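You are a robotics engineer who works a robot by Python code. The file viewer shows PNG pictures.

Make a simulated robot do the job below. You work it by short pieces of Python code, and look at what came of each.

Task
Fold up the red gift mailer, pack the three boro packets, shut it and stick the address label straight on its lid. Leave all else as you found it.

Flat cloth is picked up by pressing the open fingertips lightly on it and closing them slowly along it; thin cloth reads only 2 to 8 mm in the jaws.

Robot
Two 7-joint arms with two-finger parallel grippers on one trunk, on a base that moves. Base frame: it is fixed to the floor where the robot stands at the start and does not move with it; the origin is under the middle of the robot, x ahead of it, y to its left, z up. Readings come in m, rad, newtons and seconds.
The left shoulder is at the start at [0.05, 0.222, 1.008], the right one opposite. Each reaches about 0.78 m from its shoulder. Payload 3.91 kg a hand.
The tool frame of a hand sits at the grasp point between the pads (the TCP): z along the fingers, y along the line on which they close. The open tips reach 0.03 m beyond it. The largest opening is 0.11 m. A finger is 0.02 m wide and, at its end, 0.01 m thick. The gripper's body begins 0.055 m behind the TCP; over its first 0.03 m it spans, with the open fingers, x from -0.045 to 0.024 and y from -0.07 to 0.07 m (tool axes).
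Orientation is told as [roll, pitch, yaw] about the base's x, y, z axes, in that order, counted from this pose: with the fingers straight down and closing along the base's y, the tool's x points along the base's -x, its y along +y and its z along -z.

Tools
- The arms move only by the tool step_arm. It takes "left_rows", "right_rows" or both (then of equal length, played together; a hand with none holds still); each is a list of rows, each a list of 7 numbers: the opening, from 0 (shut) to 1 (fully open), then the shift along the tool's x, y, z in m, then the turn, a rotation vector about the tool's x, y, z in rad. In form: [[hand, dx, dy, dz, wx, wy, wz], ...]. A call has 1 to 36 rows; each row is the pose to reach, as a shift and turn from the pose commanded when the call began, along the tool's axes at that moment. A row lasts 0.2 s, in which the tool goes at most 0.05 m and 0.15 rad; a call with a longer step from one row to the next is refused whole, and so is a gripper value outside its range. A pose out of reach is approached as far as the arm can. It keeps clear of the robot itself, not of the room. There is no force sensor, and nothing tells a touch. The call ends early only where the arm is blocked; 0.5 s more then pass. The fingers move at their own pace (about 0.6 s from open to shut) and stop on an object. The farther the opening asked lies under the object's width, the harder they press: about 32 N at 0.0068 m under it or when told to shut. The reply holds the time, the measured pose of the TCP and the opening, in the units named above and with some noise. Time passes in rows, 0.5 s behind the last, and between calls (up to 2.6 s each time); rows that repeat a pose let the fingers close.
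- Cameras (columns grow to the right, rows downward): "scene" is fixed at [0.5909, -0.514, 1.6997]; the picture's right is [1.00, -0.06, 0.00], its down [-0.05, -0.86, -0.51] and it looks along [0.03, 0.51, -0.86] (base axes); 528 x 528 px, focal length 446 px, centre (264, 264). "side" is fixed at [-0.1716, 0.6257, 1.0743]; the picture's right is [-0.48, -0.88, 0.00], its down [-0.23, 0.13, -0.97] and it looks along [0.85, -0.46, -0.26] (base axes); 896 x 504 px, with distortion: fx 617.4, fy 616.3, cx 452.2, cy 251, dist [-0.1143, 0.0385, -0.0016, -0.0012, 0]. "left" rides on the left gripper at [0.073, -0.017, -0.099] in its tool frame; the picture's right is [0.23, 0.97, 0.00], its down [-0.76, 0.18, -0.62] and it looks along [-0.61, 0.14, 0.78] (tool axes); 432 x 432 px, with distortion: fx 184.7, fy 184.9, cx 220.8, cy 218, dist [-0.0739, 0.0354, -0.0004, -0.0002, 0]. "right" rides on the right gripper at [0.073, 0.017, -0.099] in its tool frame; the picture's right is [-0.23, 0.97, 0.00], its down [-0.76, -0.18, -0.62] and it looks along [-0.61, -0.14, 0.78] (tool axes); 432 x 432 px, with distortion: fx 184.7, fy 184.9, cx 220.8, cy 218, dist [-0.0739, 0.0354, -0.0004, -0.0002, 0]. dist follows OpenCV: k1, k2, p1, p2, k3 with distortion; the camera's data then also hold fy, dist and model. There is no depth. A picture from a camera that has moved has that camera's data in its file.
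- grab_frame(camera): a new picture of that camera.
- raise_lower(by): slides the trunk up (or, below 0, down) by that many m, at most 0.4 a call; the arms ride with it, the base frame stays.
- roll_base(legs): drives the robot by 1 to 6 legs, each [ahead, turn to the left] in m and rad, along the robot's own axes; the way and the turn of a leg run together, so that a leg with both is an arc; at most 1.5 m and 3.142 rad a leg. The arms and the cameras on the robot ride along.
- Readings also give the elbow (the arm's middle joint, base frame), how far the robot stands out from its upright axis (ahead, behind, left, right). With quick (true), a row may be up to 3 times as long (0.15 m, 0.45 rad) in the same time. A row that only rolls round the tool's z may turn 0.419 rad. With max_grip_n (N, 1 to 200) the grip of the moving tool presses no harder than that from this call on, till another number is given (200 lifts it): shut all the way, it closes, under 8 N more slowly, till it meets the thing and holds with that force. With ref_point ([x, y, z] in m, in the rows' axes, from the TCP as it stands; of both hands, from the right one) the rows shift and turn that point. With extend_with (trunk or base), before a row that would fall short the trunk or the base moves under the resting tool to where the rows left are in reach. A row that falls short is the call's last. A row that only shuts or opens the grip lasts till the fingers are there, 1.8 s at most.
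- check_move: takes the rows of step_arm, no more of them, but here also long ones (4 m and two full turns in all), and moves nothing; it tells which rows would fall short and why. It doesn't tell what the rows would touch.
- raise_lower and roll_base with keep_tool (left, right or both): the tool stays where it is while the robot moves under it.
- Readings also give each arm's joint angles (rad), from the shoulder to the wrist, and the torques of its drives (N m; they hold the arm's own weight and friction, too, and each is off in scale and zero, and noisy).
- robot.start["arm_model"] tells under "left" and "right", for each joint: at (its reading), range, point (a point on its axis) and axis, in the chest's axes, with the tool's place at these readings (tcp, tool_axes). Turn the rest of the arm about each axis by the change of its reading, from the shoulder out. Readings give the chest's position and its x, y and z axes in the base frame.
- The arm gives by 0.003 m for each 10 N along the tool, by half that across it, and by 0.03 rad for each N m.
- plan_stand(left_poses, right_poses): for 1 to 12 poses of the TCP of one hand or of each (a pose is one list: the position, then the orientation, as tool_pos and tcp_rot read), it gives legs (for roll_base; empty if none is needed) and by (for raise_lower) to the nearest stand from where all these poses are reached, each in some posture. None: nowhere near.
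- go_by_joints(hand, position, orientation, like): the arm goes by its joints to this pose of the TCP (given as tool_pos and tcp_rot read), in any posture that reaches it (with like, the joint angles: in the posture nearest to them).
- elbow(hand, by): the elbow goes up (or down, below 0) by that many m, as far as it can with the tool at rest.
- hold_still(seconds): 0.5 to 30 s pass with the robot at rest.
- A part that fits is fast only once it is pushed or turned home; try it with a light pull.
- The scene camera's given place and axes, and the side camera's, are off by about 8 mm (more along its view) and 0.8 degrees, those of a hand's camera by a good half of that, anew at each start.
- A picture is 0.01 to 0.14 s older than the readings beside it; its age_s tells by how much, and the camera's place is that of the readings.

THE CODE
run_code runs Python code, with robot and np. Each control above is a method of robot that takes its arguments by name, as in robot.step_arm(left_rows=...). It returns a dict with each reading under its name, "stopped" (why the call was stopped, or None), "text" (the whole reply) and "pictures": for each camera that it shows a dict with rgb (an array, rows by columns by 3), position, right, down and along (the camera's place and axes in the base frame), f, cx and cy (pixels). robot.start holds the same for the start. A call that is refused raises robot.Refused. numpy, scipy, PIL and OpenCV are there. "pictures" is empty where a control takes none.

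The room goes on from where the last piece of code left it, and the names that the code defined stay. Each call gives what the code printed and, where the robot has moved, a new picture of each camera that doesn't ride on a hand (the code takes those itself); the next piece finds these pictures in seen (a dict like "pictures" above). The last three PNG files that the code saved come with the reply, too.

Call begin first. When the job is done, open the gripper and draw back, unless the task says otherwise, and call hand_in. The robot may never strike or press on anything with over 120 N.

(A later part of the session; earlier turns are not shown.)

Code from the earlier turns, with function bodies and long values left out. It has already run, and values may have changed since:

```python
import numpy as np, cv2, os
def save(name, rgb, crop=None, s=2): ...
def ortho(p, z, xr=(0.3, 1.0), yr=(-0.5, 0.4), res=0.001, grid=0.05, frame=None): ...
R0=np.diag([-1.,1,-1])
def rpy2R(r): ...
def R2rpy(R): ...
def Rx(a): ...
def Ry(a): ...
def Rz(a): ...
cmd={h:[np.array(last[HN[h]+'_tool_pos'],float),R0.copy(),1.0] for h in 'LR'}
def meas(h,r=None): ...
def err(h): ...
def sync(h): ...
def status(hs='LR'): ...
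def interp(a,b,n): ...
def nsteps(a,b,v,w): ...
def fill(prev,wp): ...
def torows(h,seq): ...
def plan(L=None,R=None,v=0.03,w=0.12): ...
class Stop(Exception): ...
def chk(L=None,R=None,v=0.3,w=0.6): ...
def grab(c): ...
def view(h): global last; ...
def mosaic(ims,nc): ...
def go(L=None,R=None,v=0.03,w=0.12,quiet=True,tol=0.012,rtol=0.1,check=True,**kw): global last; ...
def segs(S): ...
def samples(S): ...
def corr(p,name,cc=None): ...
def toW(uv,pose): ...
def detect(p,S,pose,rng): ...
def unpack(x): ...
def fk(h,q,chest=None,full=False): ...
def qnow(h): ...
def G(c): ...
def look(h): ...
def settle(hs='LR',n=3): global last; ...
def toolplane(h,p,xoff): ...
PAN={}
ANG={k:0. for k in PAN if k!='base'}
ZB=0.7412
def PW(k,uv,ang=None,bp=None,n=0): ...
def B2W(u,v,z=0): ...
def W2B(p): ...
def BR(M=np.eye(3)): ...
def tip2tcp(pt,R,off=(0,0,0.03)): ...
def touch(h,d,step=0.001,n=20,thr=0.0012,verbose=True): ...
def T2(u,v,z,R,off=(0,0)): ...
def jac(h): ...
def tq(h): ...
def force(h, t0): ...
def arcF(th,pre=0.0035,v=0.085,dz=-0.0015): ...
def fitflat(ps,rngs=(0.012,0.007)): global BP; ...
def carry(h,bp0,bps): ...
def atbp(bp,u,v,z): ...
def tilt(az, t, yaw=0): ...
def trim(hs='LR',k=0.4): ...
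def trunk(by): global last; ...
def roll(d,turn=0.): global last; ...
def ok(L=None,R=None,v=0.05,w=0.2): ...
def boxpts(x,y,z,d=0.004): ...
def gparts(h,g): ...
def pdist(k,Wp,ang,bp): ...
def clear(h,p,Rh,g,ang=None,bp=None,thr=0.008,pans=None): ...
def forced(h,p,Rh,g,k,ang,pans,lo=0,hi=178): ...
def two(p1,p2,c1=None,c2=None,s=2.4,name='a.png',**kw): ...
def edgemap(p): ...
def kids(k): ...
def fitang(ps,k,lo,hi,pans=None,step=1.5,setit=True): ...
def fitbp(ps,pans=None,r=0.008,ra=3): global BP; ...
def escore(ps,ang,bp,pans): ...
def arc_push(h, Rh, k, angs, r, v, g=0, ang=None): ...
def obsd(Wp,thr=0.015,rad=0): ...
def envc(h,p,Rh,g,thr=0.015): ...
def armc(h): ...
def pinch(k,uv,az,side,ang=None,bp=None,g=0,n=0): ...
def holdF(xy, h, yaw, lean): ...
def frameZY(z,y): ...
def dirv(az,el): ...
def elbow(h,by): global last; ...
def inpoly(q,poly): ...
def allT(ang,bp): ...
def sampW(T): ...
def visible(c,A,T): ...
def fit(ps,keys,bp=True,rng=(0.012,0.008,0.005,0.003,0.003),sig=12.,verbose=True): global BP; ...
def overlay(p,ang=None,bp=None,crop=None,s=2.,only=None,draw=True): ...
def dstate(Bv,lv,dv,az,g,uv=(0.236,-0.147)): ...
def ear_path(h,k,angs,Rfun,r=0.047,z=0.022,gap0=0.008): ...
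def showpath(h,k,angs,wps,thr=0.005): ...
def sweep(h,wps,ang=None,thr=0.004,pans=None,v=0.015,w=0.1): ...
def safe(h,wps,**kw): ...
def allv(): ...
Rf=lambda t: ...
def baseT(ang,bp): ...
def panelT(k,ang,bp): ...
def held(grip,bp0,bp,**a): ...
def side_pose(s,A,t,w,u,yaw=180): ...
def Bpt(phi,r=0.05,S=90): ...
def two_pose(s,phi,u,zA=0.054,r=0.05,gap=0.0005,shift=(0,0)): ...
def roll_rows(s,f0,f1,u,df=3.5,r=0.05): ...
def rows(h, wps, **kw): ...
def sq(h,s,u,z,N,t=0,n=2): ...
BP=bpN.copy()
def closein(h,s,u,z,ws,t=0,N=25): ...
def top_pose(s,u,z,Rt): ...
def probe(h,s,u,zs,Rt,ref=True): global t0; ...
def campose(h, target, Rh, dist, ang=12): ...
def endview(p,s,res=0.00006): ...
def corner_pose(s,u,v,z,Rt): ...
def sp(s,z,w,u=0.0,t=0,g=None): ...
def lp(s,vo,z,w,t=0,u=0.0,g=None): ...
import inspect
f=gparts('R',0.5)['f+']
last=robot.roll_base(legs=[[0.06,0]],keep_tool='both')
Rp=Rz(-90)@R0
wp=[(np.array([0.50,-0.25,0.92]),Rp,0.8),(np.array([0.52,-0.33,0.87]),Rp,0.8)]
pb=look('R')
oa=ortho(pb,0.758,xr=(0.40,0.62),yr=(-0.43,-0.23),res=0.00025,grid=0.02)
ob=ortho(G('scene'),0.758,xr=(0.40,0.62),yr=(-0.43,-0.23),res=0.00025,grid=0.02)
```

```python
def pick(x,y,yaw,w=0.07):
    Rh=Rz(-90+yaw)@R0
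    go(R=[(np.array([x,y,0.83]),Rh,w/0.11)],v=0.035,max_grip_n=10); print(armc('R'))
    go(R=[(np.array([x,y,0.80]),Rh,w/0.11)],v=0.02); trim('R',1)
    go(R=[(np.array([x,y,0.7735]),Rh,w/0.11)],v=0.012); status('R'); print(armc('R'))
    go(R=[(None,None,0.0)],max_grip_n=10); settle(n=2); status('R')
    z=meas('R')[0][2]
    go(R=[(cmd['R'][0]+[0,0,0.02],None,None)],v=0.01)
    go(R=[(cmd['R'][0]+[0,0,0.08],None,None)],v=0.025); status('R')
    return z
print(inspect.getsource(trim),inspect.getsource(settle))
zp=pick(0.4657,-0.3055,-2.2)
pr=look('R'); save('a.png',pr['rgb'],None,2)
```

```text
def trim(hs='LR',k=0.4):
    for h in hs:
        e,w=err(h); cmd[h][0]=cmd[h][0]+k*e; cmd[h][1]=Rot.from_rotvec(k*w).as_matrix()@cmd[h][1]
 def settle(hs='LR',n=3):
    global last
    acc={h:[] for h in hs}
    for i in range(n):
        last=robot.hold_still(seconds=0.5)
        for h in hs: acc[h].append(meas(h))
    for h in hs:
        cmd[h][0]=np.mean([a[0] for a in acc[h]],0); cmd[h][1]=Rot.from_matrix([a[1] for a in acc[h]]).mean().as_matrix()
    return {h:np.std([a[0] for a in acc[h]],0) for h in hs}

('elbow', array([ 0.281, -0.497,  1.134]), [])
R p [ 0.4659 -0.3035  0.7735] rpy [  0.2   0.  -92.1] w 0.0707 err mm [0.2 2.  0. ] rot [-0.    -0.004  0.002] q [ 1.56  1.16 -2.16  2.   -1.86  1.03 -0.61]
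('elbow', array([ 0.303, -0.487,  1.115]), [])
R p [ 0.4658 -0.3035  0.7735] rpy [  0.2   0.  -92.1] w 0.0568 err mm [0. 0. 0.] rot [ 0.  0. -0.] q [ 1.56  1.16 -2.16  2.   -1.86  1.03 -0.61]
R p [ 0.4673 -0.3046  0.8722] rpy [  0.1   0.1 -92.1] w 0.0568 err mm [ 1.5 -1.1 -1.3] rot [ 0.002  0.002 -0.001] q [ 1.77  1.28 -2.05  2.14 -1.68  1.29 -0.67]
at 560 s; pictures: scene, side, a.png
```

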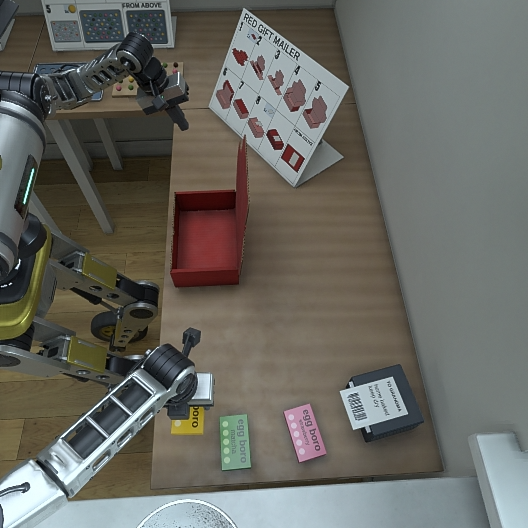

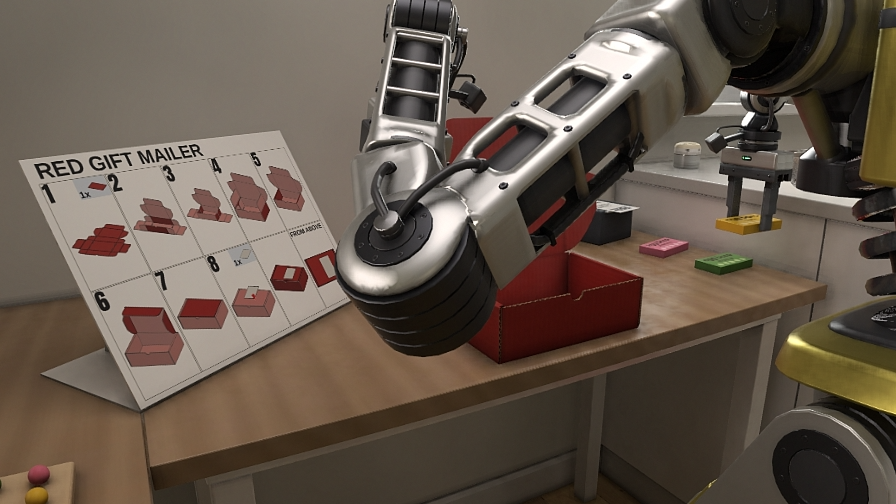

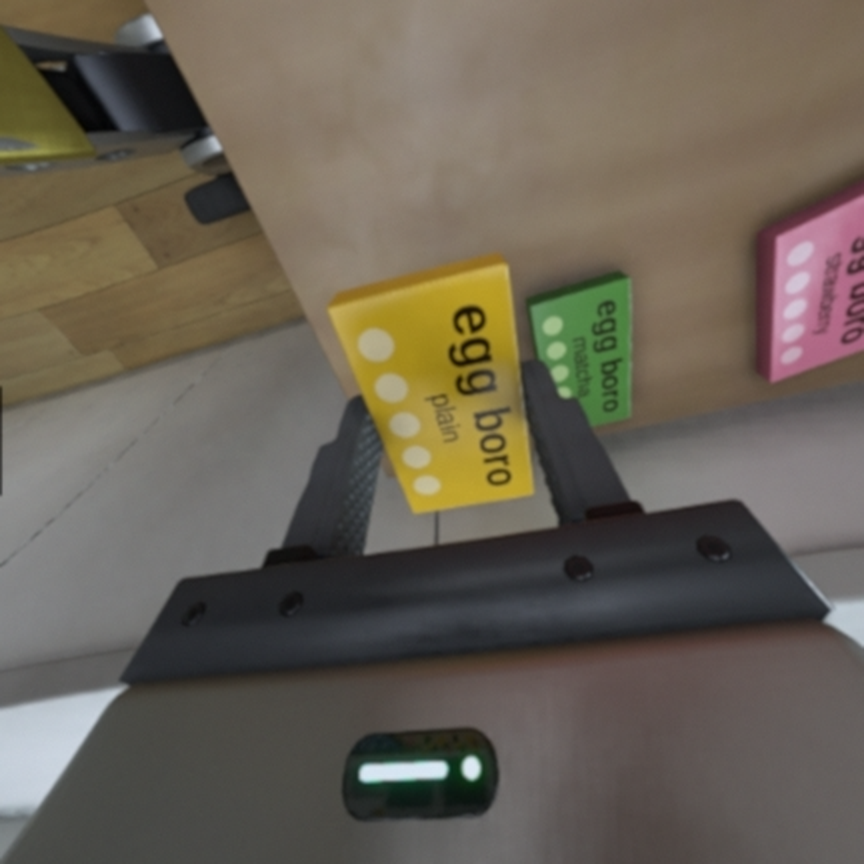

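```python
Rb=tilt(0,0,0)
def over(v,u=0.008):
    wp=[(np.array([0.47,-0.2,0.89]),Rz(-45)@R0,0.0),(np.array([0.475,-0.07,0.89]),Rb,0.0),(B2W(u-0.01,v,0.148),Rb,0.0),(B2W(u,v,0.125),Rb,0.0)]
    print(ok(R=wp+[(B2W(u,v,0.034),Rb,0.0)]))
    safe('R',wp,v=0.03,w=0.1); status('R')
over(0.062)
ps=allv(); r=fit(ps,['B','lid'],bp=True); print(r, BP)
save('a.png',np.array(overlay(ps[3],s=2)),None,1)
```

```text
(True, 'every row is in reach')
R p [0.4984 0.186  0.8665] rpy [-0.1  0.1 -0.2] w 0.0568 err mm [2.4 1.  0.3] rot [-0.002  0.001 -0.004] q [ 1.54 -0.39 -1.82  1.03 -1.48  1.35 -1.72]
BP [0.4877 0.1228 0.0967] {'B': 87.8, 'lid': -5.5} n 779 med 0.48
None [0.4877 0.1228 0.0967]
at 566 s; pictures: scene, side, a.png
```

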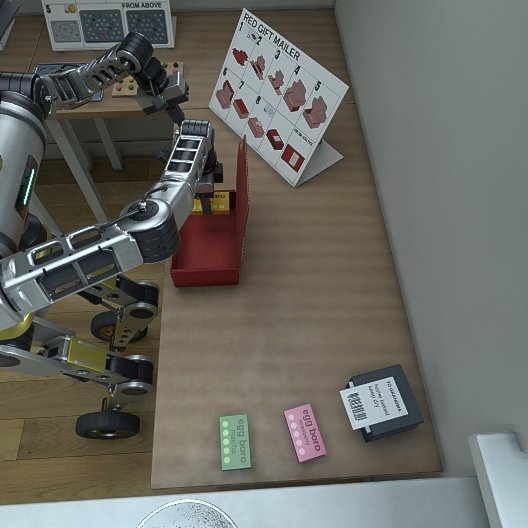

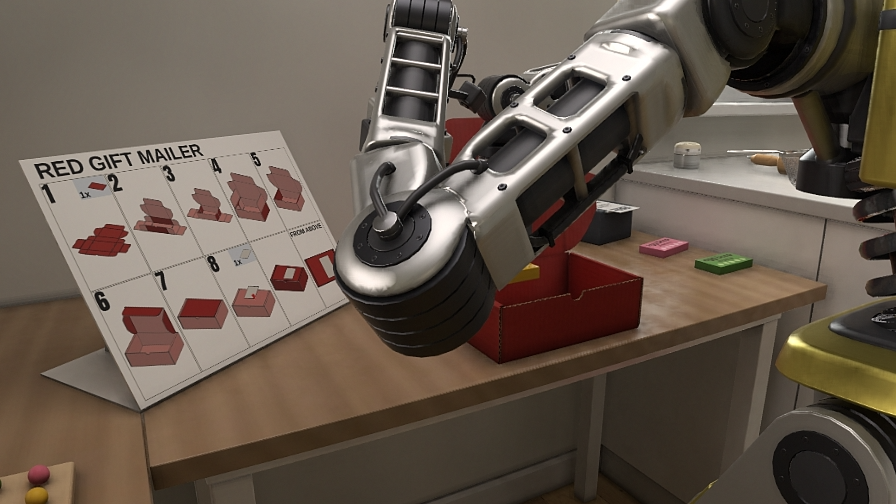

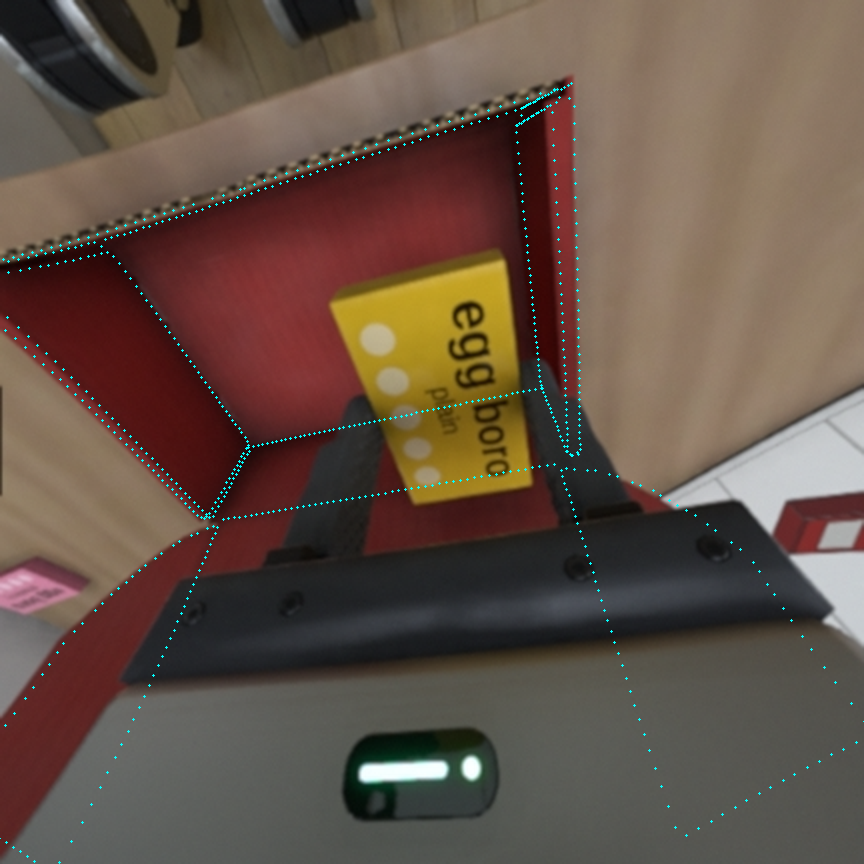

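```python
def place(v,u=0.008,zt=0.7765):
    Rb=tilt(0,0,0)
    go(R=[(B2W(u,v,0.06),Rb,0.0)],v=0.02); status('R')
    e=err('R')[0]; e[2]=0
    go(R=[(B2W(u,v,zt-ZB)-0.5*e,Rb,0.0)],v=0.008); status('R')
    go(R=[(None,None,0.0615/0.11)]*2); status('R')
    go(R=[(cmd['R'][0]+[0,0,0.025],None,None)],v=0.01)
    go(R=[(B2W(u-0.004,v,0.125),None,None)],v=0.025)
place(0.062)
pr=look('R'); save('a.png',pr['rgb'],None,2)
```

```text
R p [0.4995 0.1831 0.8029] rpy [-0.1  0.1 -0.2] w 0.0568 err mm [ 3.9 -1.7  1.7] rot [-0.001  0.001 -0.006] q [ 1.38 -0.41 -1.86  0.94 -1.59  1.3  -1.76]
R p [0.4968 0.1838 0.7828] rpy [ 0.2 -0.2 -0.2] w 0.0569 err mm [ 3.2 -1.8  6.3] rot [ 0.003 -0.004 -0.006] q [ 1.24 -0.41 -1.76  0.89 -1.78  1.34 -1.78]
R p [0.4955 0.1849 0.7782] rpy [ 0.1 -0.1 -0.2] w 0.0612 err mm [ 1.9 -0.7  1.7] rot [ 0.001 -0.002 -0.006] q [ 1.24 -0.41 -1.77  0.89 -1.78  1.34 -1.78]
at 571 s; pictures: scene, side, a.png
```

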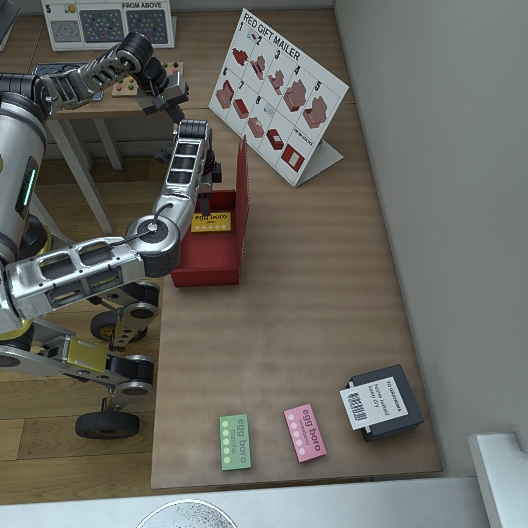

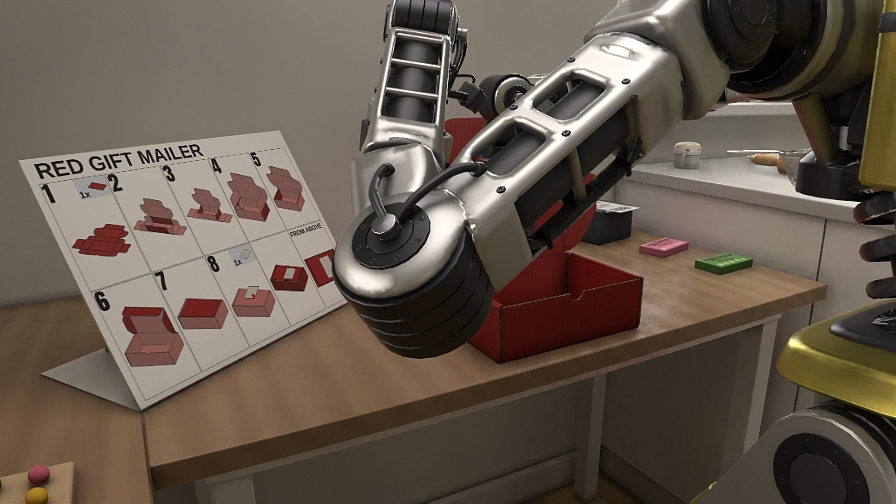

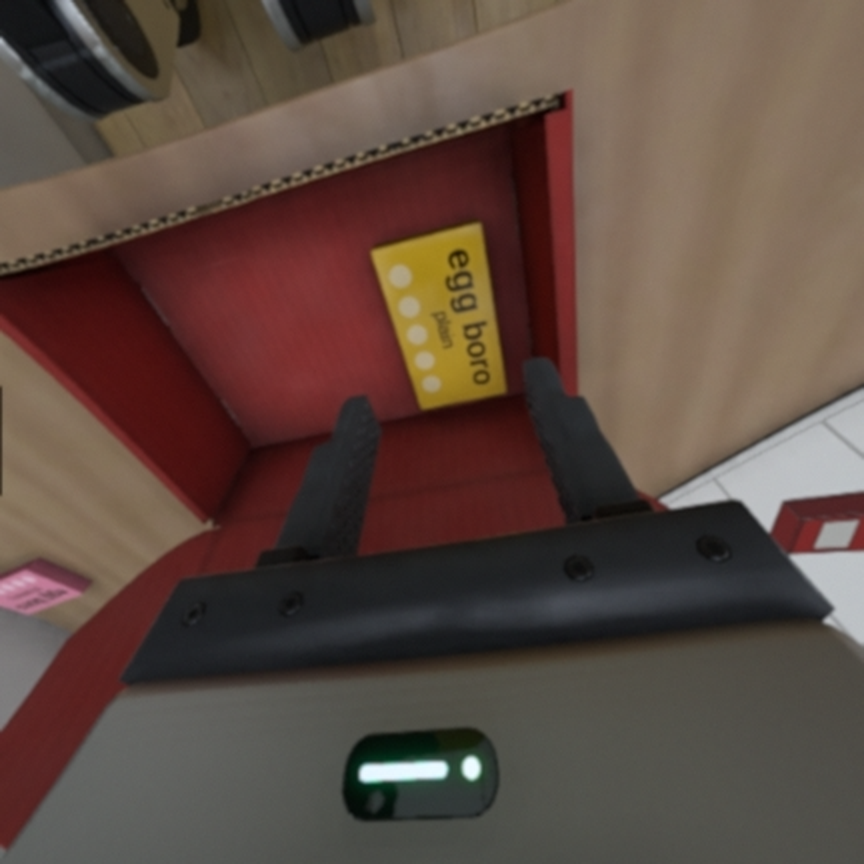

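```python
def back():
    safe('R',[(B2W(-0.01,-0.02,0.15),Rb,0.64),(np.array([0.475,-0.07,0.89]),Rb,0.64),(np.array([0.49,-0.2,0.89]),Rz(-45)@R0,0.64),(np.array([0.53,-0.3,0.87]),Rz(-90)@R0,0.64)],v=0.04,w=0.13)
back()
zp=pick(0.547,-0.358,2.0)
pr=look('R')
oa=ortho(pr,0.758,xr=(0.60,0.78),yr=(-0.43,-0.26),res=0.00025,grid=0.02)
ob=ortho(G('scene'),0.758,xr=(0.60,0.78),yr=(-0.43,-0.26),res=0.00025,grid=0.02)
save('a.png',pr['rgb'],None,1.5); save('b.png',np.hstack([oa,ob]),None,1)
```

```text
('elbow', array([ 0.299, -0.487,  1.093]), [])
R p [ 0.5467 -0.3567  0.7728] rpy [ -0.5   0.1 -87.8] w 0.0698 err mm [-0.3  1.3 -0.7] rot [0.002 0.008 0.004] q [ 1.16  1.1  -1.59  1.59 -1.77  1.2  -1.07]
('elbow', array([ 0.309, -0.477,  1.072]), ['bowl 16'])
R p [ 0.5471 -0.3569  0.7743] rpy [ -0.1   0.1 -87.9] w 0.0573 err mm [0. 0. 0.] rot [ 0. -0. -0.] q [ 1.16  1.1  -1.58  1.6  -1.78  1.2  -1.07]
R p [ 0.5485 -0.3575  0.8735] rpy [ -0.1   0.1 -87.9] w 0.0573 err mm [ 1.4 -0.6 -0.8] rot [ 0. -0. -0.] q [ 1.32  1.18 -1.48  1.73 -1.69  1.44 -1.06]
at 583 s; pictures: scene, side, a.png, b.png
```

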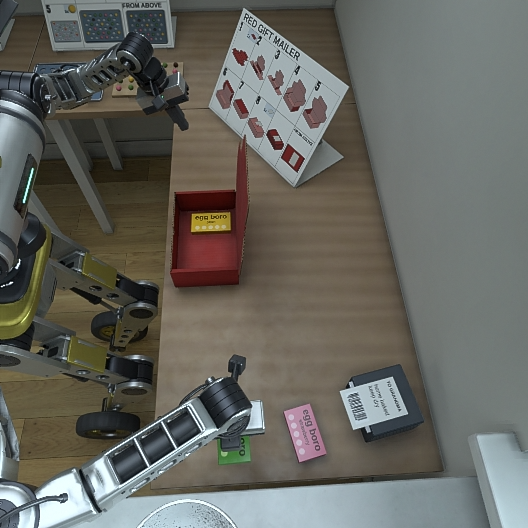

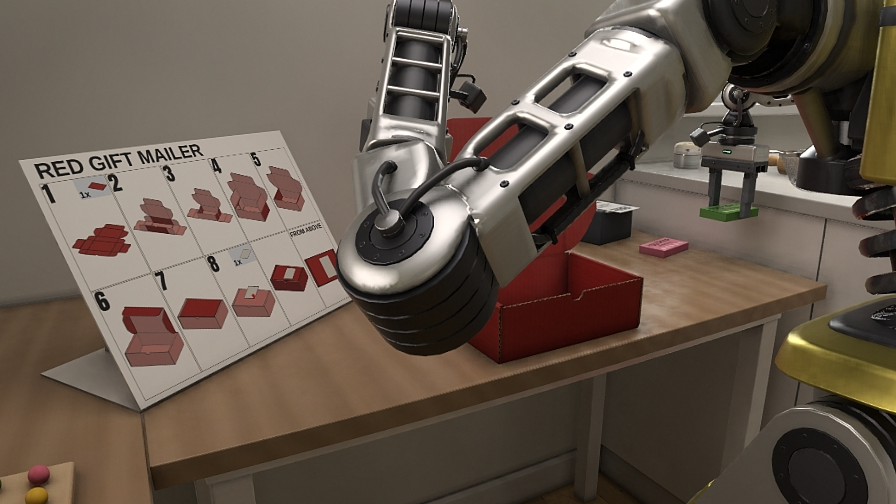

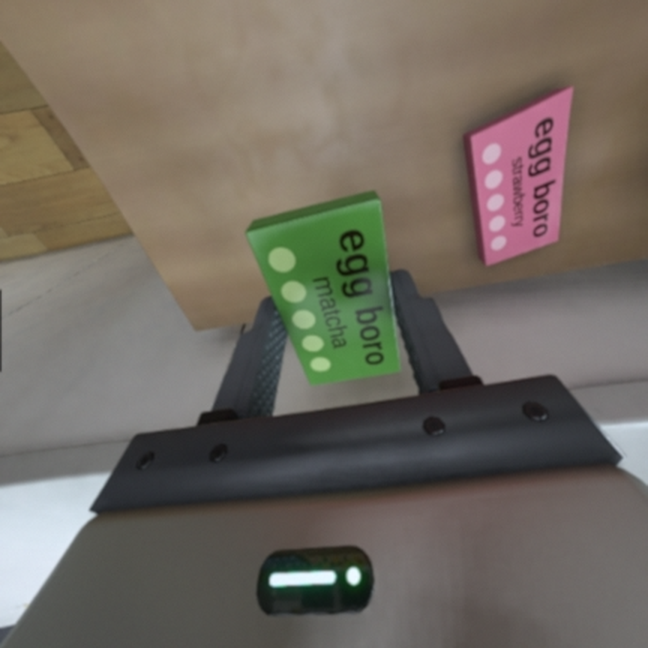

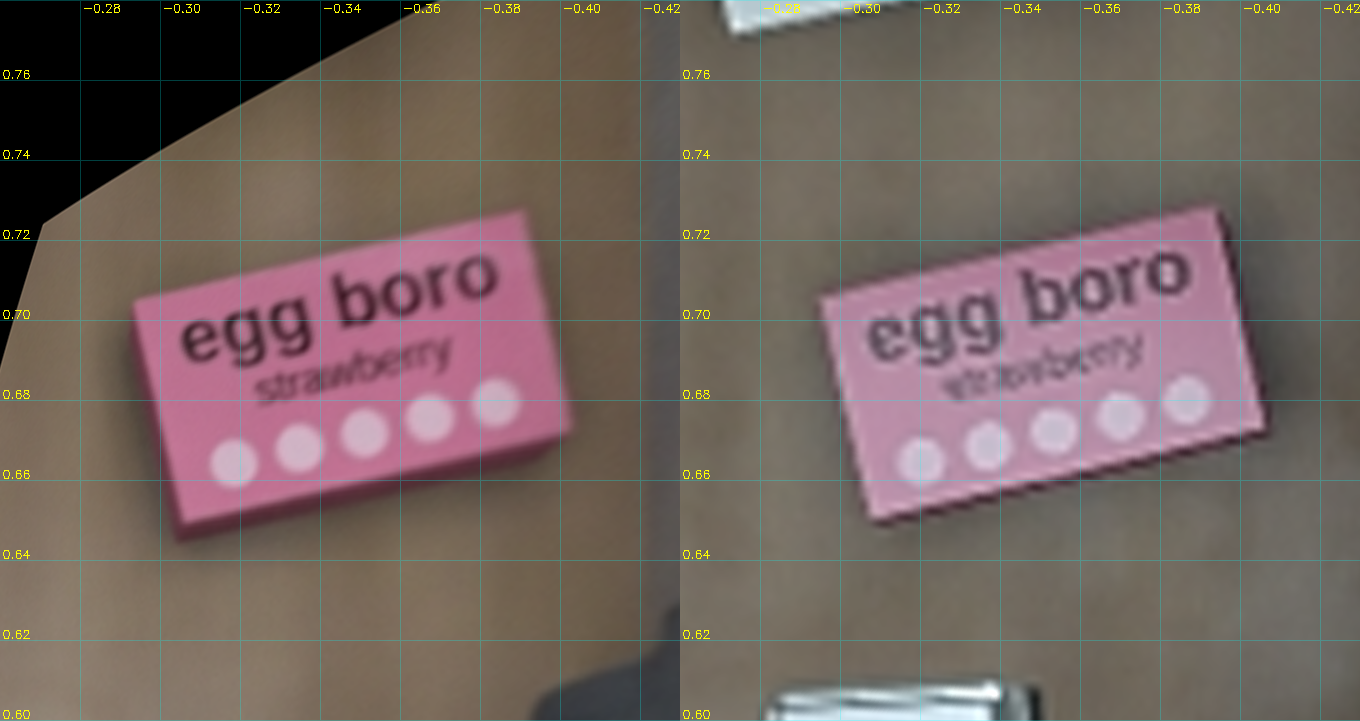

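```python
safe('R',[(np.array([0.52,-0.3,0.89]),Rz(-80)@R0,0.0)],v=0.03)
over(-0.011)
pr=look('R'); save('a.png',pr['rgb'],None,1.5)
def place(v,u=0.008,zt=0.777):
    Rb=tilt(0,0,0)
    go(R=[(B2W(u,v,0.062),Rb,0.0)],v=0.02); go(R=[(None,None,None)]); status('R')
    e=err('R')[0]; e[2]=0
    go(R=[(B2W(u,v,zt-ZB)-0.5*e,Rb,0.0)],v=0.008); go(R=[(None,None,None)]);status('R')
    go(R=[(None,None,0.0615/0.11)]*2); status('R')
    go(R=[(cmd['R'][0]+[0,0,0.025],None,None)],v=0.01)
    go(R=[(B2W(u-0.004,v,0.125),None,None)],v=0.025)
place(-0.011)
pr=look('R'); 
F0=(Rz(BP[2]),B2W(0,0,0))
save('b.png',ortho(pr,0.019,xr=(-0.09,0.09),yr=(-0.13,0.13),res=0.0003,grid=0.02,frame=F0),None,1)
```

```text
(True, 'every row is in reach')
R p [0.4978 0.1111 0.8645] rpy [-0.2  0.1 -0.3] w 0.0573 err mm [ 2.1 -0.7 -1.7] rot [-0.004  0.001 -0.006] q [ 1.4  -0.1  -1.63  1.39 -1.73  1.5  -1.64]
R p [0.4964 0.1124 0.8006] rpy [-0.2  0.1 -0.2] w 0.0573 err mm [ 0.7  0.6 -2.6] rot [-0.004  0.001 -0.006] q [ 1.3  -0.12 -1.72  1.31 -1.81  1.4  -1.67]
R p [0.496  0.1102 0.7762] rpy [-0.2  0.1 -0.3] w 0.0573 err mm [ 0.7 -1.3 -0.8] rot [-0.004  0.001 -0.007] q [ 1.25 -0.13 -1.75  1.26 -1.83  1.35 -1.69]
R p [0.4968 0.11   0.7758] rpy [-0.3  0.3  0.3] w 0.0609 err mm [ 1.5 -1.5 -1.2] rot [-0.005  0.005  0.003] q [ 1.25 -0.13 -1.76  1.26 -1.83  1.35 -1.7 ]
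at 596 s; pictures: scene, side, a.png, b.png
```

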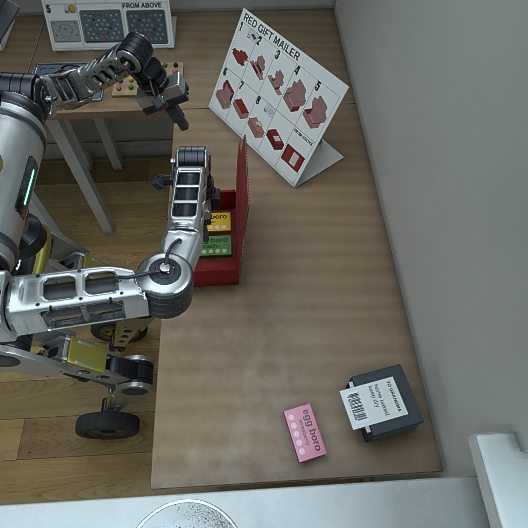

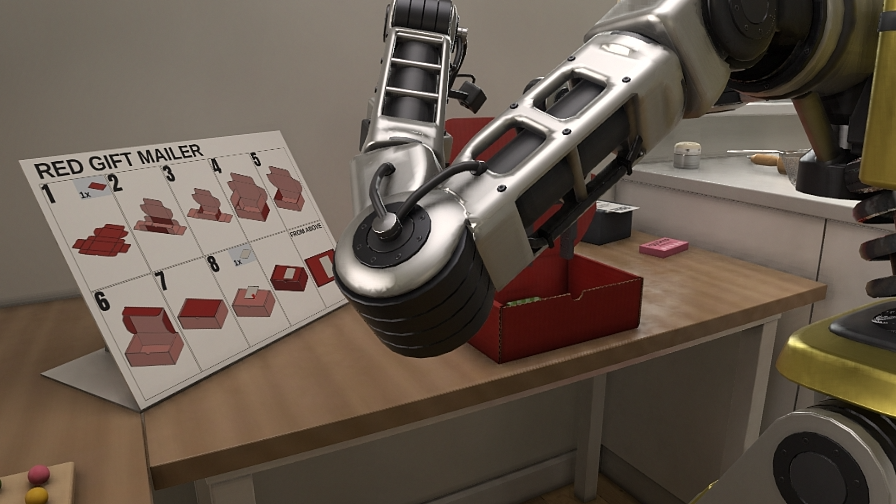

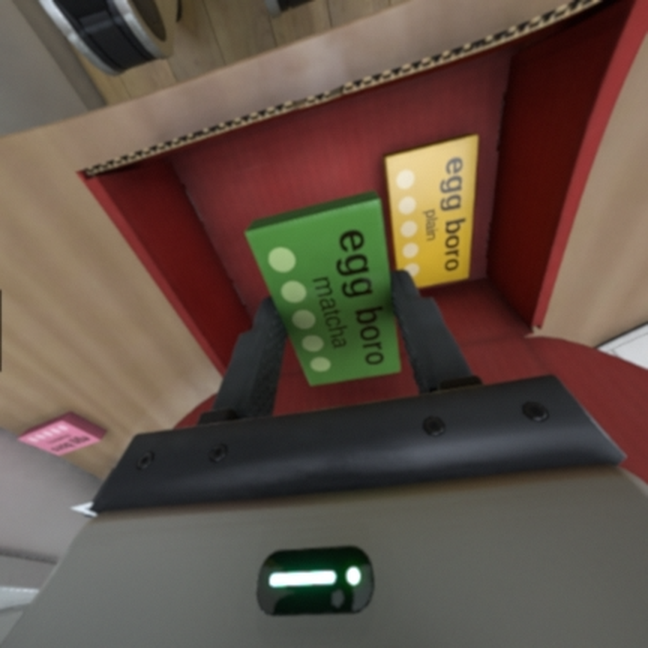

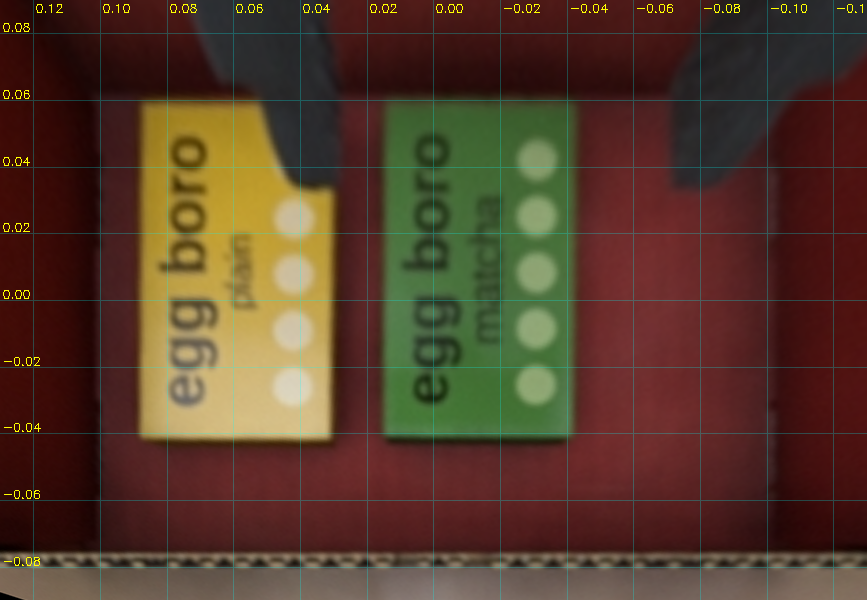

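```python
Rb=tilt(0,0,0)
safe('R',[(B2W(0.009,-0.066,0.11),Rb,0.0),(B2W(0.009,-0.066,0.06),Rb,0.0)],v=0.025)
go(R=[(B2W(0.009,-0.066,0.038),Rb,0.0)],v=0.01); status('R')
go(R=[(B2W(0.009,-0.028,0.038),Rb,0.0)],v=0.005); status('R')
go(R=[(B2W(0.009,-0.04,0.04),Rb,0.0),(B2W(0.0,-0.04,0.125),Rb,0.64)],v=0.02)
pr=look('R'); 
save('b.png',ortho(pr,0.019,xr=(-0.09,0.09),yr=(-0.13,0.13),res=0.0003,grid=0.02,frame=F0),None,1)
back()
elbow('R',0.04)
Rk=Rz(-77)@R0
print(ok(R=[(np.array([0.6885,-0.348,0.85]),Rk,0.64),(np.array([0.6885,-0.348,0.7735]),Rk,0.64)]), envc('R',np.array([0.6885,-0.348,0.7735]),Rk,0.64))
```

```text
R p [0.4968 0.059  0.7892] rpy [ 1.2 -0.1  0.3] w 0.0221 err mm [ 0.   2.2 10. ] rot [ 0.021 -0.002  0.003] q [ 1.27  0.07 -1.73  1.49 -1.86  1.35 -1.67]
R p [0.4979 0.0949 0.7762] rpy [-0.4  0.1 -0.1] w 0.0002 err mm [ 1.2  0.1 -3. ] rot [-0.007  0.001 -0.003] q [ 1.25 -0.07 -1.74  1.33 -1.85  1.36 -1.68]
None ('elbow', array([ 0.318, -0.481,  1.135]), [])
(True, 'every row is in reach') ['f+/pkts 0', 'f-/pkts 0', 'body/disp 11']
at 608 s; pictures: scene, side, b.png
```

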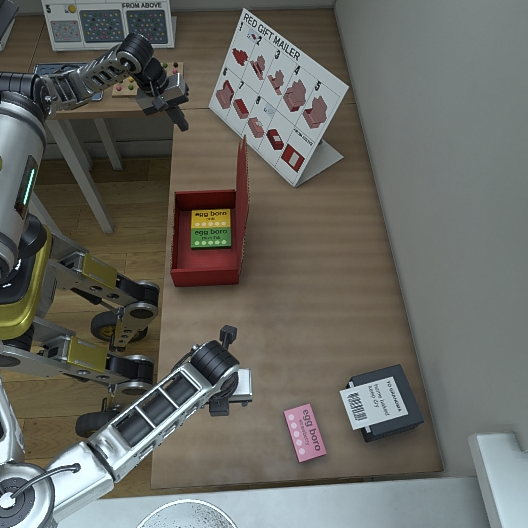

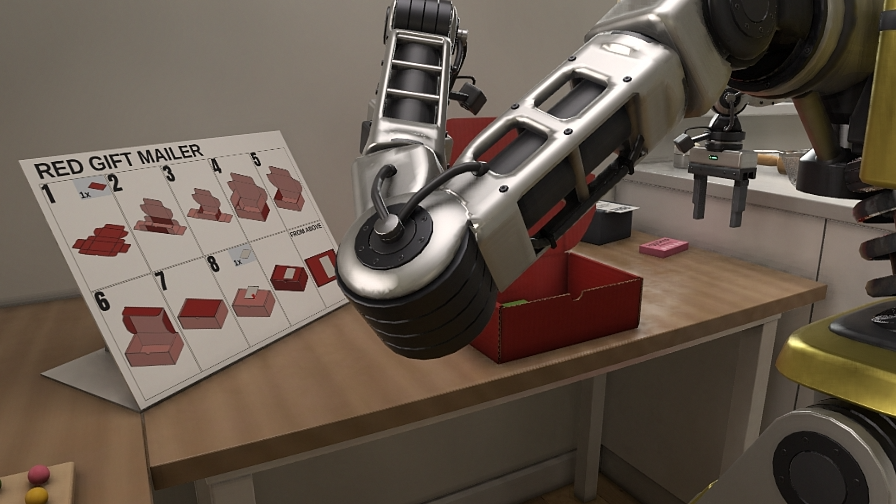

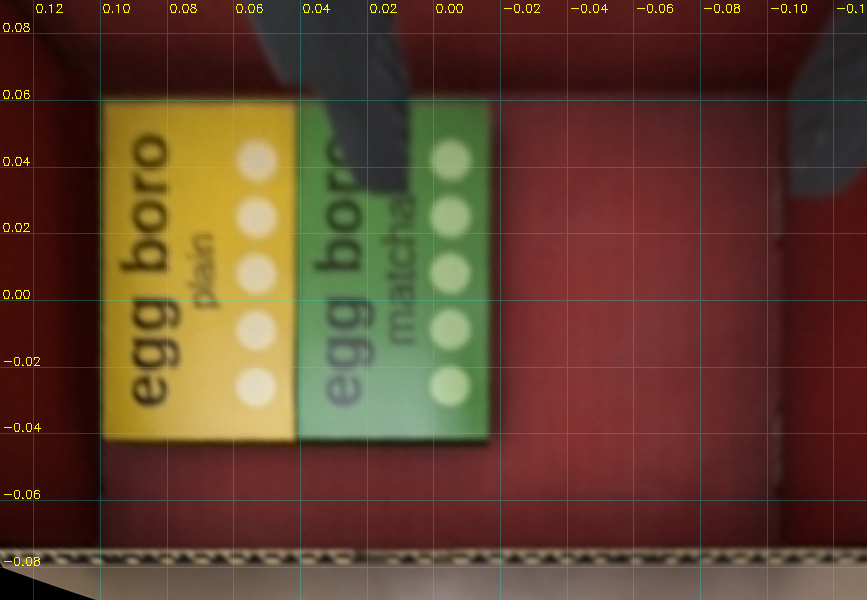

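```python
go(R=[(np.array([0.67,-0.345,0.86]),Rk,0.64)],v=0.03); print(armc('R'))
elbow('R',0.03)
def pick(x,y,yaw,w=0.07):
    Rh=Rz(-90+yaw)@R0
    go(R=[(np.array([x,y,0.83]),Rh,w/0.11)],v=0.035,max_grip_n=12); print(armc('R'))
    go(R=[(np.array([x,y,0.80]),Rh,w/0.11)],v=0.02); print(armc('R'))
    go(R=[(np.array([x,y,0.7745]),Rh,w/0.11)],v=0.008); status('R'); print(armc('R'))
    go(R=[(None,None,0.0)],max_grip_n=12); settle(n=2); status('R')
    z=meas('R')[0][2]
    go(R=[(cmd['R'][0]+[0,0,0.02],None,None)],v=0.01)
    go(R=[(cmd['R'][0]+[-0.02,0,0.08],None,None)],v=0.025); status('R')
    return z
zp=pick(0.6885,-0.348,13.0)
pr=look('R'); save('a.png',pr['rgb'],None,1.5)
```

```text
('elbow', array([ 0.399, -0.409,  1.12 ]), [])
None ('elbow', array([ 0.407, -0.398,  1.152]), [])
('elbow', array([ 0.423, -0.377,  1.125]), [])
('elbow', array([ 0.427, -0.367,  1.104]), [])
R p [ 0.6901 -0.3483  0.7728] rpy [ -0.1  -0.2 -77.2] w 0.0696 err mm [ 1.6 -0.3 -1.7] rot [-0.003  0.001 -0.003] q [ 1.44  0.53 -2.12  0.71 -1.15  1.1  -1.68]
('elbow', array([ 0.429, -0.358,  1.087]), [])
R p [ 0.6892 -0.3496  0.7725] rpy [ -0.1  -0.3 -77.2] w 0.0569 err mm [0. 0. 0.] rot [0. 0. 0.] q [ 1.44  0.53 -2.12  0.71 -1.16  1.1  -1.68]
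R p [ 0.6691 -0.3473  0.8741] rpy [ -0.1  -0.3 -77.3] w 0.0569 err mm [-0.1  2.3  1.6] rot [ 0.    -0.001 -0.002] q [ 1.73  0.72 -2.15  1.1  -1.24  1.22 -1.51]
at 618 s; pictures: scene, side, a.png
```

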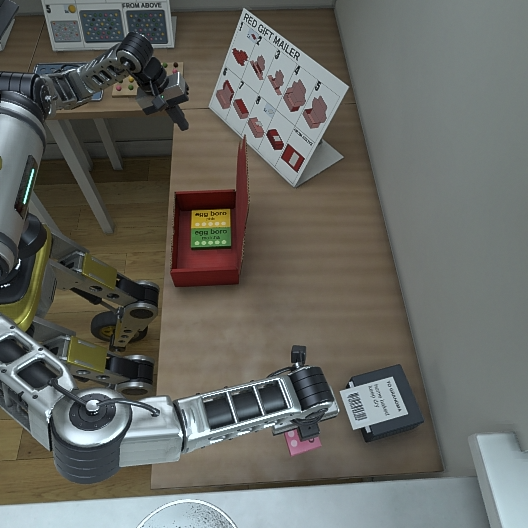

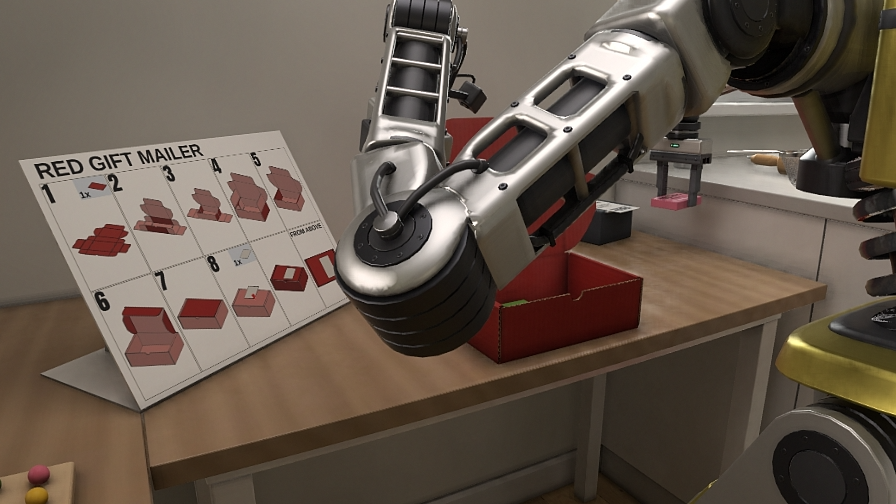

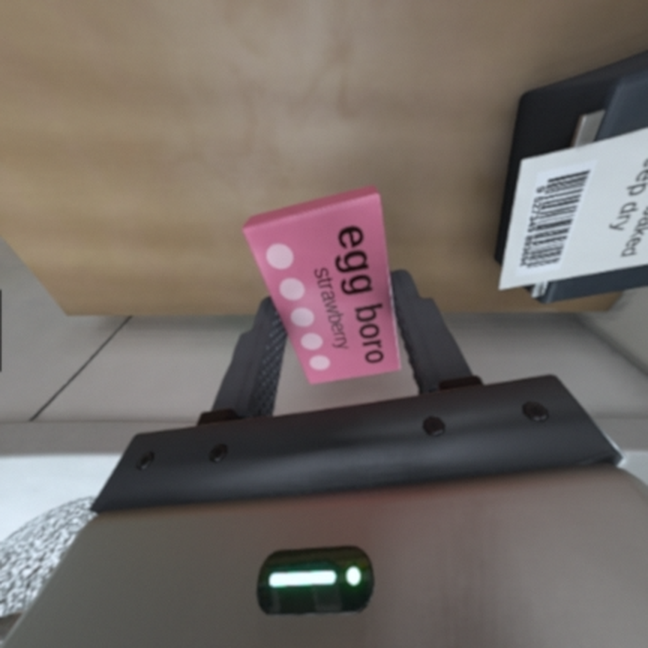

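```python
lab0=pr
safe('R',[(np.array([0.58,-0.3,0.89]),Rz(-70)@R0,0.0)],v=0.03)
over(-0.0605)
place(-0.0605,zt=0.7765)
pr=look('R'); 
save('b.png',ortho(pr,0.019,xr=(-0.09,0.09),yr=(-0.13,0.13),res=0.0003,grid=0.02,frame=F0),None,1)
save('a.png',pr['rgb'],None,1.5)
```

```text
(True, 'every row is in reach')
R p [0.492  0.0609 0.867 ] rpy [ 0.2 -0.2  0. ] w 0.0569 err mm [-3.8 -1.4  0.8] rot [ 0.004 -0.003 -0.002] q [ 1.66  0.02 -1.92  1.6  -1.48  1.22 -1.6 ]
R p [0.4941 0.0619 0.805 ] rpy [ 0.2 -0.2  0.1] w 0.0569 err mm [-1.7 -0.4  1.8] rot [ 0.004 -0.003  0.   ] q [ 1.54 -0.02 -2.    1.51 -1.58  1.13 -1.61]
R p [0.4952 0.0639 0.7776] rpy [ 0.2 -0.2  0.1] w 0.0569 err mm [-1.4  1.4  1.1] rot [ 0.004 -0.003  0.   ] q [ 1.52 -0.04 -2.06  1.46 -1.58  1.08 -1.62]
R p [0.4952 0.0638 0.7775] rpy [ 0.2 -0.2  0.1] w 0.062 err mm [-1.4  1.3  1. ] rot [ 0.004 -0.003  0.   ] q [ 1.52 -0.04 -2.06  1.46 -1.58  1.08 -1.62]
at 630 s; pictures: scene, side, b.png, a.png
```

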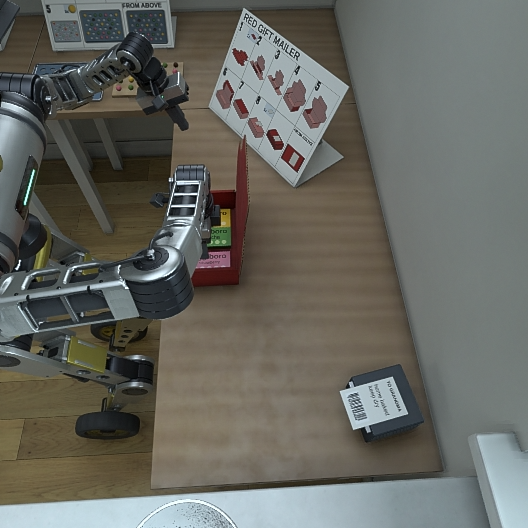

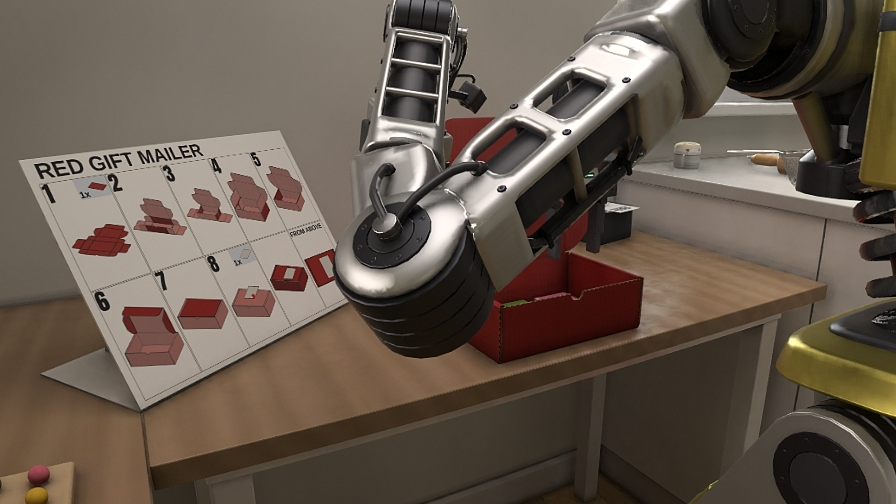

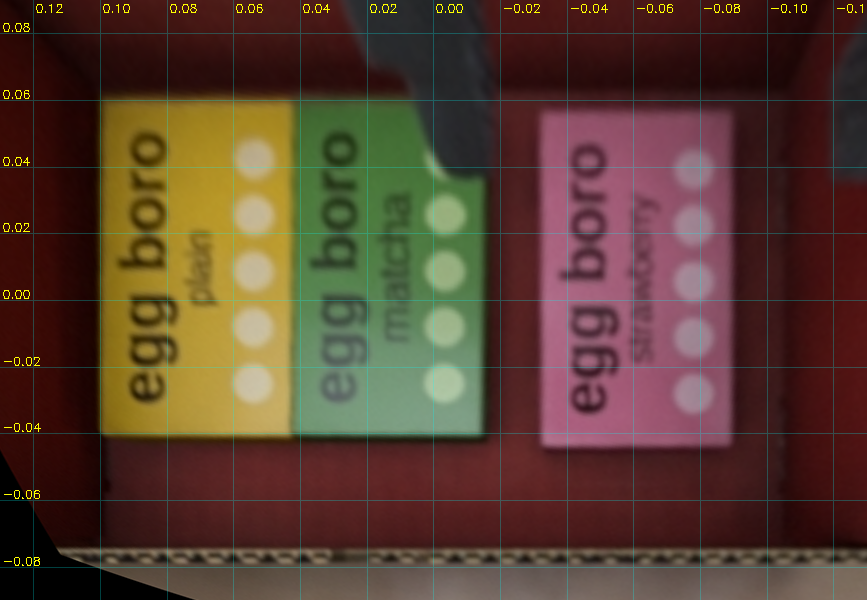

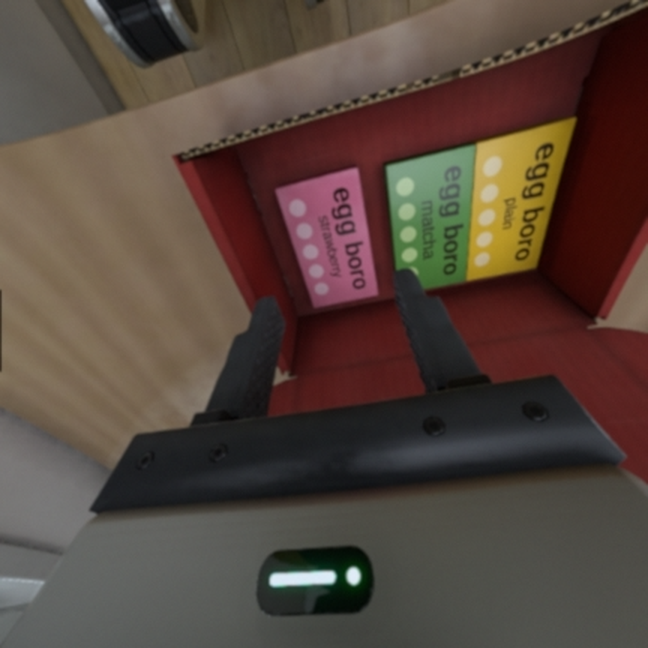

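```python
for k in ['B','lid','T','dl','dr','F','Il']:
    par,pt,dr_,poly=PAN[k]; print(k,par,np.round(pt,4),dr_,np.round(np.array(poly),4).tolist())
print([j['range'] for j in robot.start['arm_model']['left']['joints']] if 'joints' in robot.start['arm_model']['left'] else robot.start['arm_model']['left'])
```

```text
B base [0.0767 0.    ] (1, 0) [[0.0767, -0.1153], [0.1497, -0.1153], [0.1497, 0.1153], [0.0767, 0.1153]]
lid B [0.1497 0.    ] (1, 0) [[0.1497, -0.1072], [0.2997, -0.1072], [0.2997, 0.1072], [0.1497, 0.1072]]
T lid [0.2997 0.    ] (1, 0) [[0.2997, -0.1026], [0.3482, -0.1026], [0.3612, -0.0976], [0.3662, -0.0846], [0.3662, 0.0846], [0.3612, 0.0976], [0.3482, 0.1026], [0.2997, 0.1026]]
dl lid [0.     0.1072] (0, 1) [[0.153, 0.1072], [0.16, 0.128], [0.175, 0.146], [0.195, 0.161], [0.215, 0.171], [0.27, 0.171], [0.292, 0.1072]]
dr lid [ 0.     -0.1072] (0, -1) [[0.153, -0.1072], [0.16, -0.128], [0.175, -0.146], [0.195, -0.161], [0.215, -0.171], [0.27, -0.171], [0.292, -0.1072]]
F base [-0.0767  0.    ] (-1, 0) [[-0.0767, -0.1153], [-0.1492, -0.1153], [-0.1492, -0.01], [-0.1392, 0.0], [-0.1492, 0.01], [-0.1492, 0.1153], [-0.0767, 0.1153]]
Il Ml [0.    0.199] (0, 1) [[-0.0735, 0.199], [-0.071, 0.2697], [0.071, 0.2697], [0.0735, 0.199]]
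{'at': [1.93365, 0.21276, -1.40604, 1.14912, -1.32977, 1.92772, -2.13175], 'range': [[-1.15192, 2.96706], [-0.40143, 2.56563], [-2.56563, 2.56563], [0.03491, 2.51327], [-2.86234, 2.86234], [-2.00713, 2.00713], [-3.00197, 3.00197]], 'point': [[0.05, 0.1578, 0.0], [0.05, 0.2222, 0.0], [0.1316, 0.2411, 0.031], [0.3247, 0.2658, 0.1078], [0.3862, 0.2044, 0.1445], [0.4838, 0.0491, 0.2129], [0.4838, 0.0491, 0.1579]], 'axis': [[0.0, -1.0, 0.0], [-0.355, 0.0, 0.9349], [-0.9138, -0.2112, -0.347], [0.3825, -0.1603, -0.9099], [-0.4985, 0.7934, -0.3493], [0.8467, 0.532, -0.0001], [0.0001, 0.0, 1.0]], 'slides': [False, False, False, False, False, False, False], 'tcp': [0.4838, 0.0491, 0.0229], 'tool_axes': [[-1.0, 0.0, 0.0001], [0.0, 1.0, 0.0], [-0.0001, 0.0, -1.0]]}
at 630 s; pictures: none, as the robot has not moved
```

```python
safe('R',[(B2W(-0.02,-0.08,0.16),Rb,0.3),(np.array([0.47,-0.12,0.95]),Rb,0.3)],v=0.035,max_grip_n=200)
last=robot.roll_base(legs=[[-0.07,0]],keep_tool='both'); print(last['stopped'],last['robot x, y, heading']); settle(n=2); status()
fit([G('scene'),G('side'),look('R'),look('L')],['B','lid','T','dr','dl'])
def tstate(th,az,side,g=0,uv=(0.338,-0.106),back=0):
    A=dict(ANG,T=th); p,Rh,g=pinch('T',uv,az,side,A,g=g); return (p-Rh[:,2]*back,Rh,g),A
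for az in (110,120,135):
  for side in (1,-1):
    w0,_=tstate(0,az,side,0.3,back=0.06)
    print(az,side,'cam dir',np.round(w0[1][:,0],2),ok(R=[w0]+[tstate(t,az,side)[0] for t in range(0,101,20)]))
    print([clear('R',*tstate(t,az,side)[0],ang=tstate(t,az,side)[1],pans=[k for k in PAN if k!='T']) for t in (0,50,75,100)])
```

```text
None [0.0456, 0.0038, 0.006]
L p [0.4368 0.3594 0.9478] rpy [-20.1   0.1  90.5] w 0.0 err mm [-0.  0.  0.] rot [-0.     0.001 -0.   ] q [ 0.23  1.    0.06  2.17 -2.09  1.82 -1.08]
R p [ 0.469  -0.1194  0.9529] rpy [ 0.2 -0.2  0.1] w 0.0329 err mm [0. 0. 0.] rot [-0.  0. -0.] q [ 1.88  0.6  -1.91  1.85 -1.37  1.35 -1.96]
BP [0.4879 0.123  0.2937] {'B': 88.5, 'lid': -9.4, 'T': 10.9, 'dr': 7.1, 'dl': -2.8} n 765 med 0.39
110 1 cam dir [-0.18 -0.34 -0.92] (False, 'right hand would fall short: row 6, 7, 8, 9, 10, 11, 12, 13, 14, 15, 16, 17, 18, 19, 20, 21, 22 (row 6: joint 7 at its end (1 is at the shoulder); short by 0.006 m and 0.')
[[], [], [], []]
110 -1 cam dir [0.18 0.34 0.92] (True, 'every row is in reach')
[[], [], [], ['body/dr -0.0']]
120 1 cam dir [-0.16 -0.5  -0.85] (False, 'right hand would fall short: row 6, 7, 8, 9, 10, 11, 12, 13, 14, 15, 16, 17, 18, 19, 20, 21 (row 6: joint 7 at its end (1 is at the shoulder); short by 0.018 m and 0.192 ')
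[[], [], [], []]
120 -1 cam dir [0.16 0.5  0.85] (True, 'every row is in reach')
[[], [], [], ['body/dr 7.3']]
135 1 cam dir [-0.13 -0.71 -0.69] (False, 'right hand would fall short: row 6, 7, 8, 9, 10, 11, 12, 13, 14, 15, 16, 17, 18, 19, 20, 21 (row 6: joint 7 at its end (1 is at the shoulder); short by 0.02 m and 0.157 r')
[[], [], [], ['f+/lid 6.9']]
135 -1 cam dir [0.13 0.71 0.69] (True, 'every row is in reach')
[[], [], [], ['f-/lid 6.9']]
at 635 s; pictures: scene, side
```

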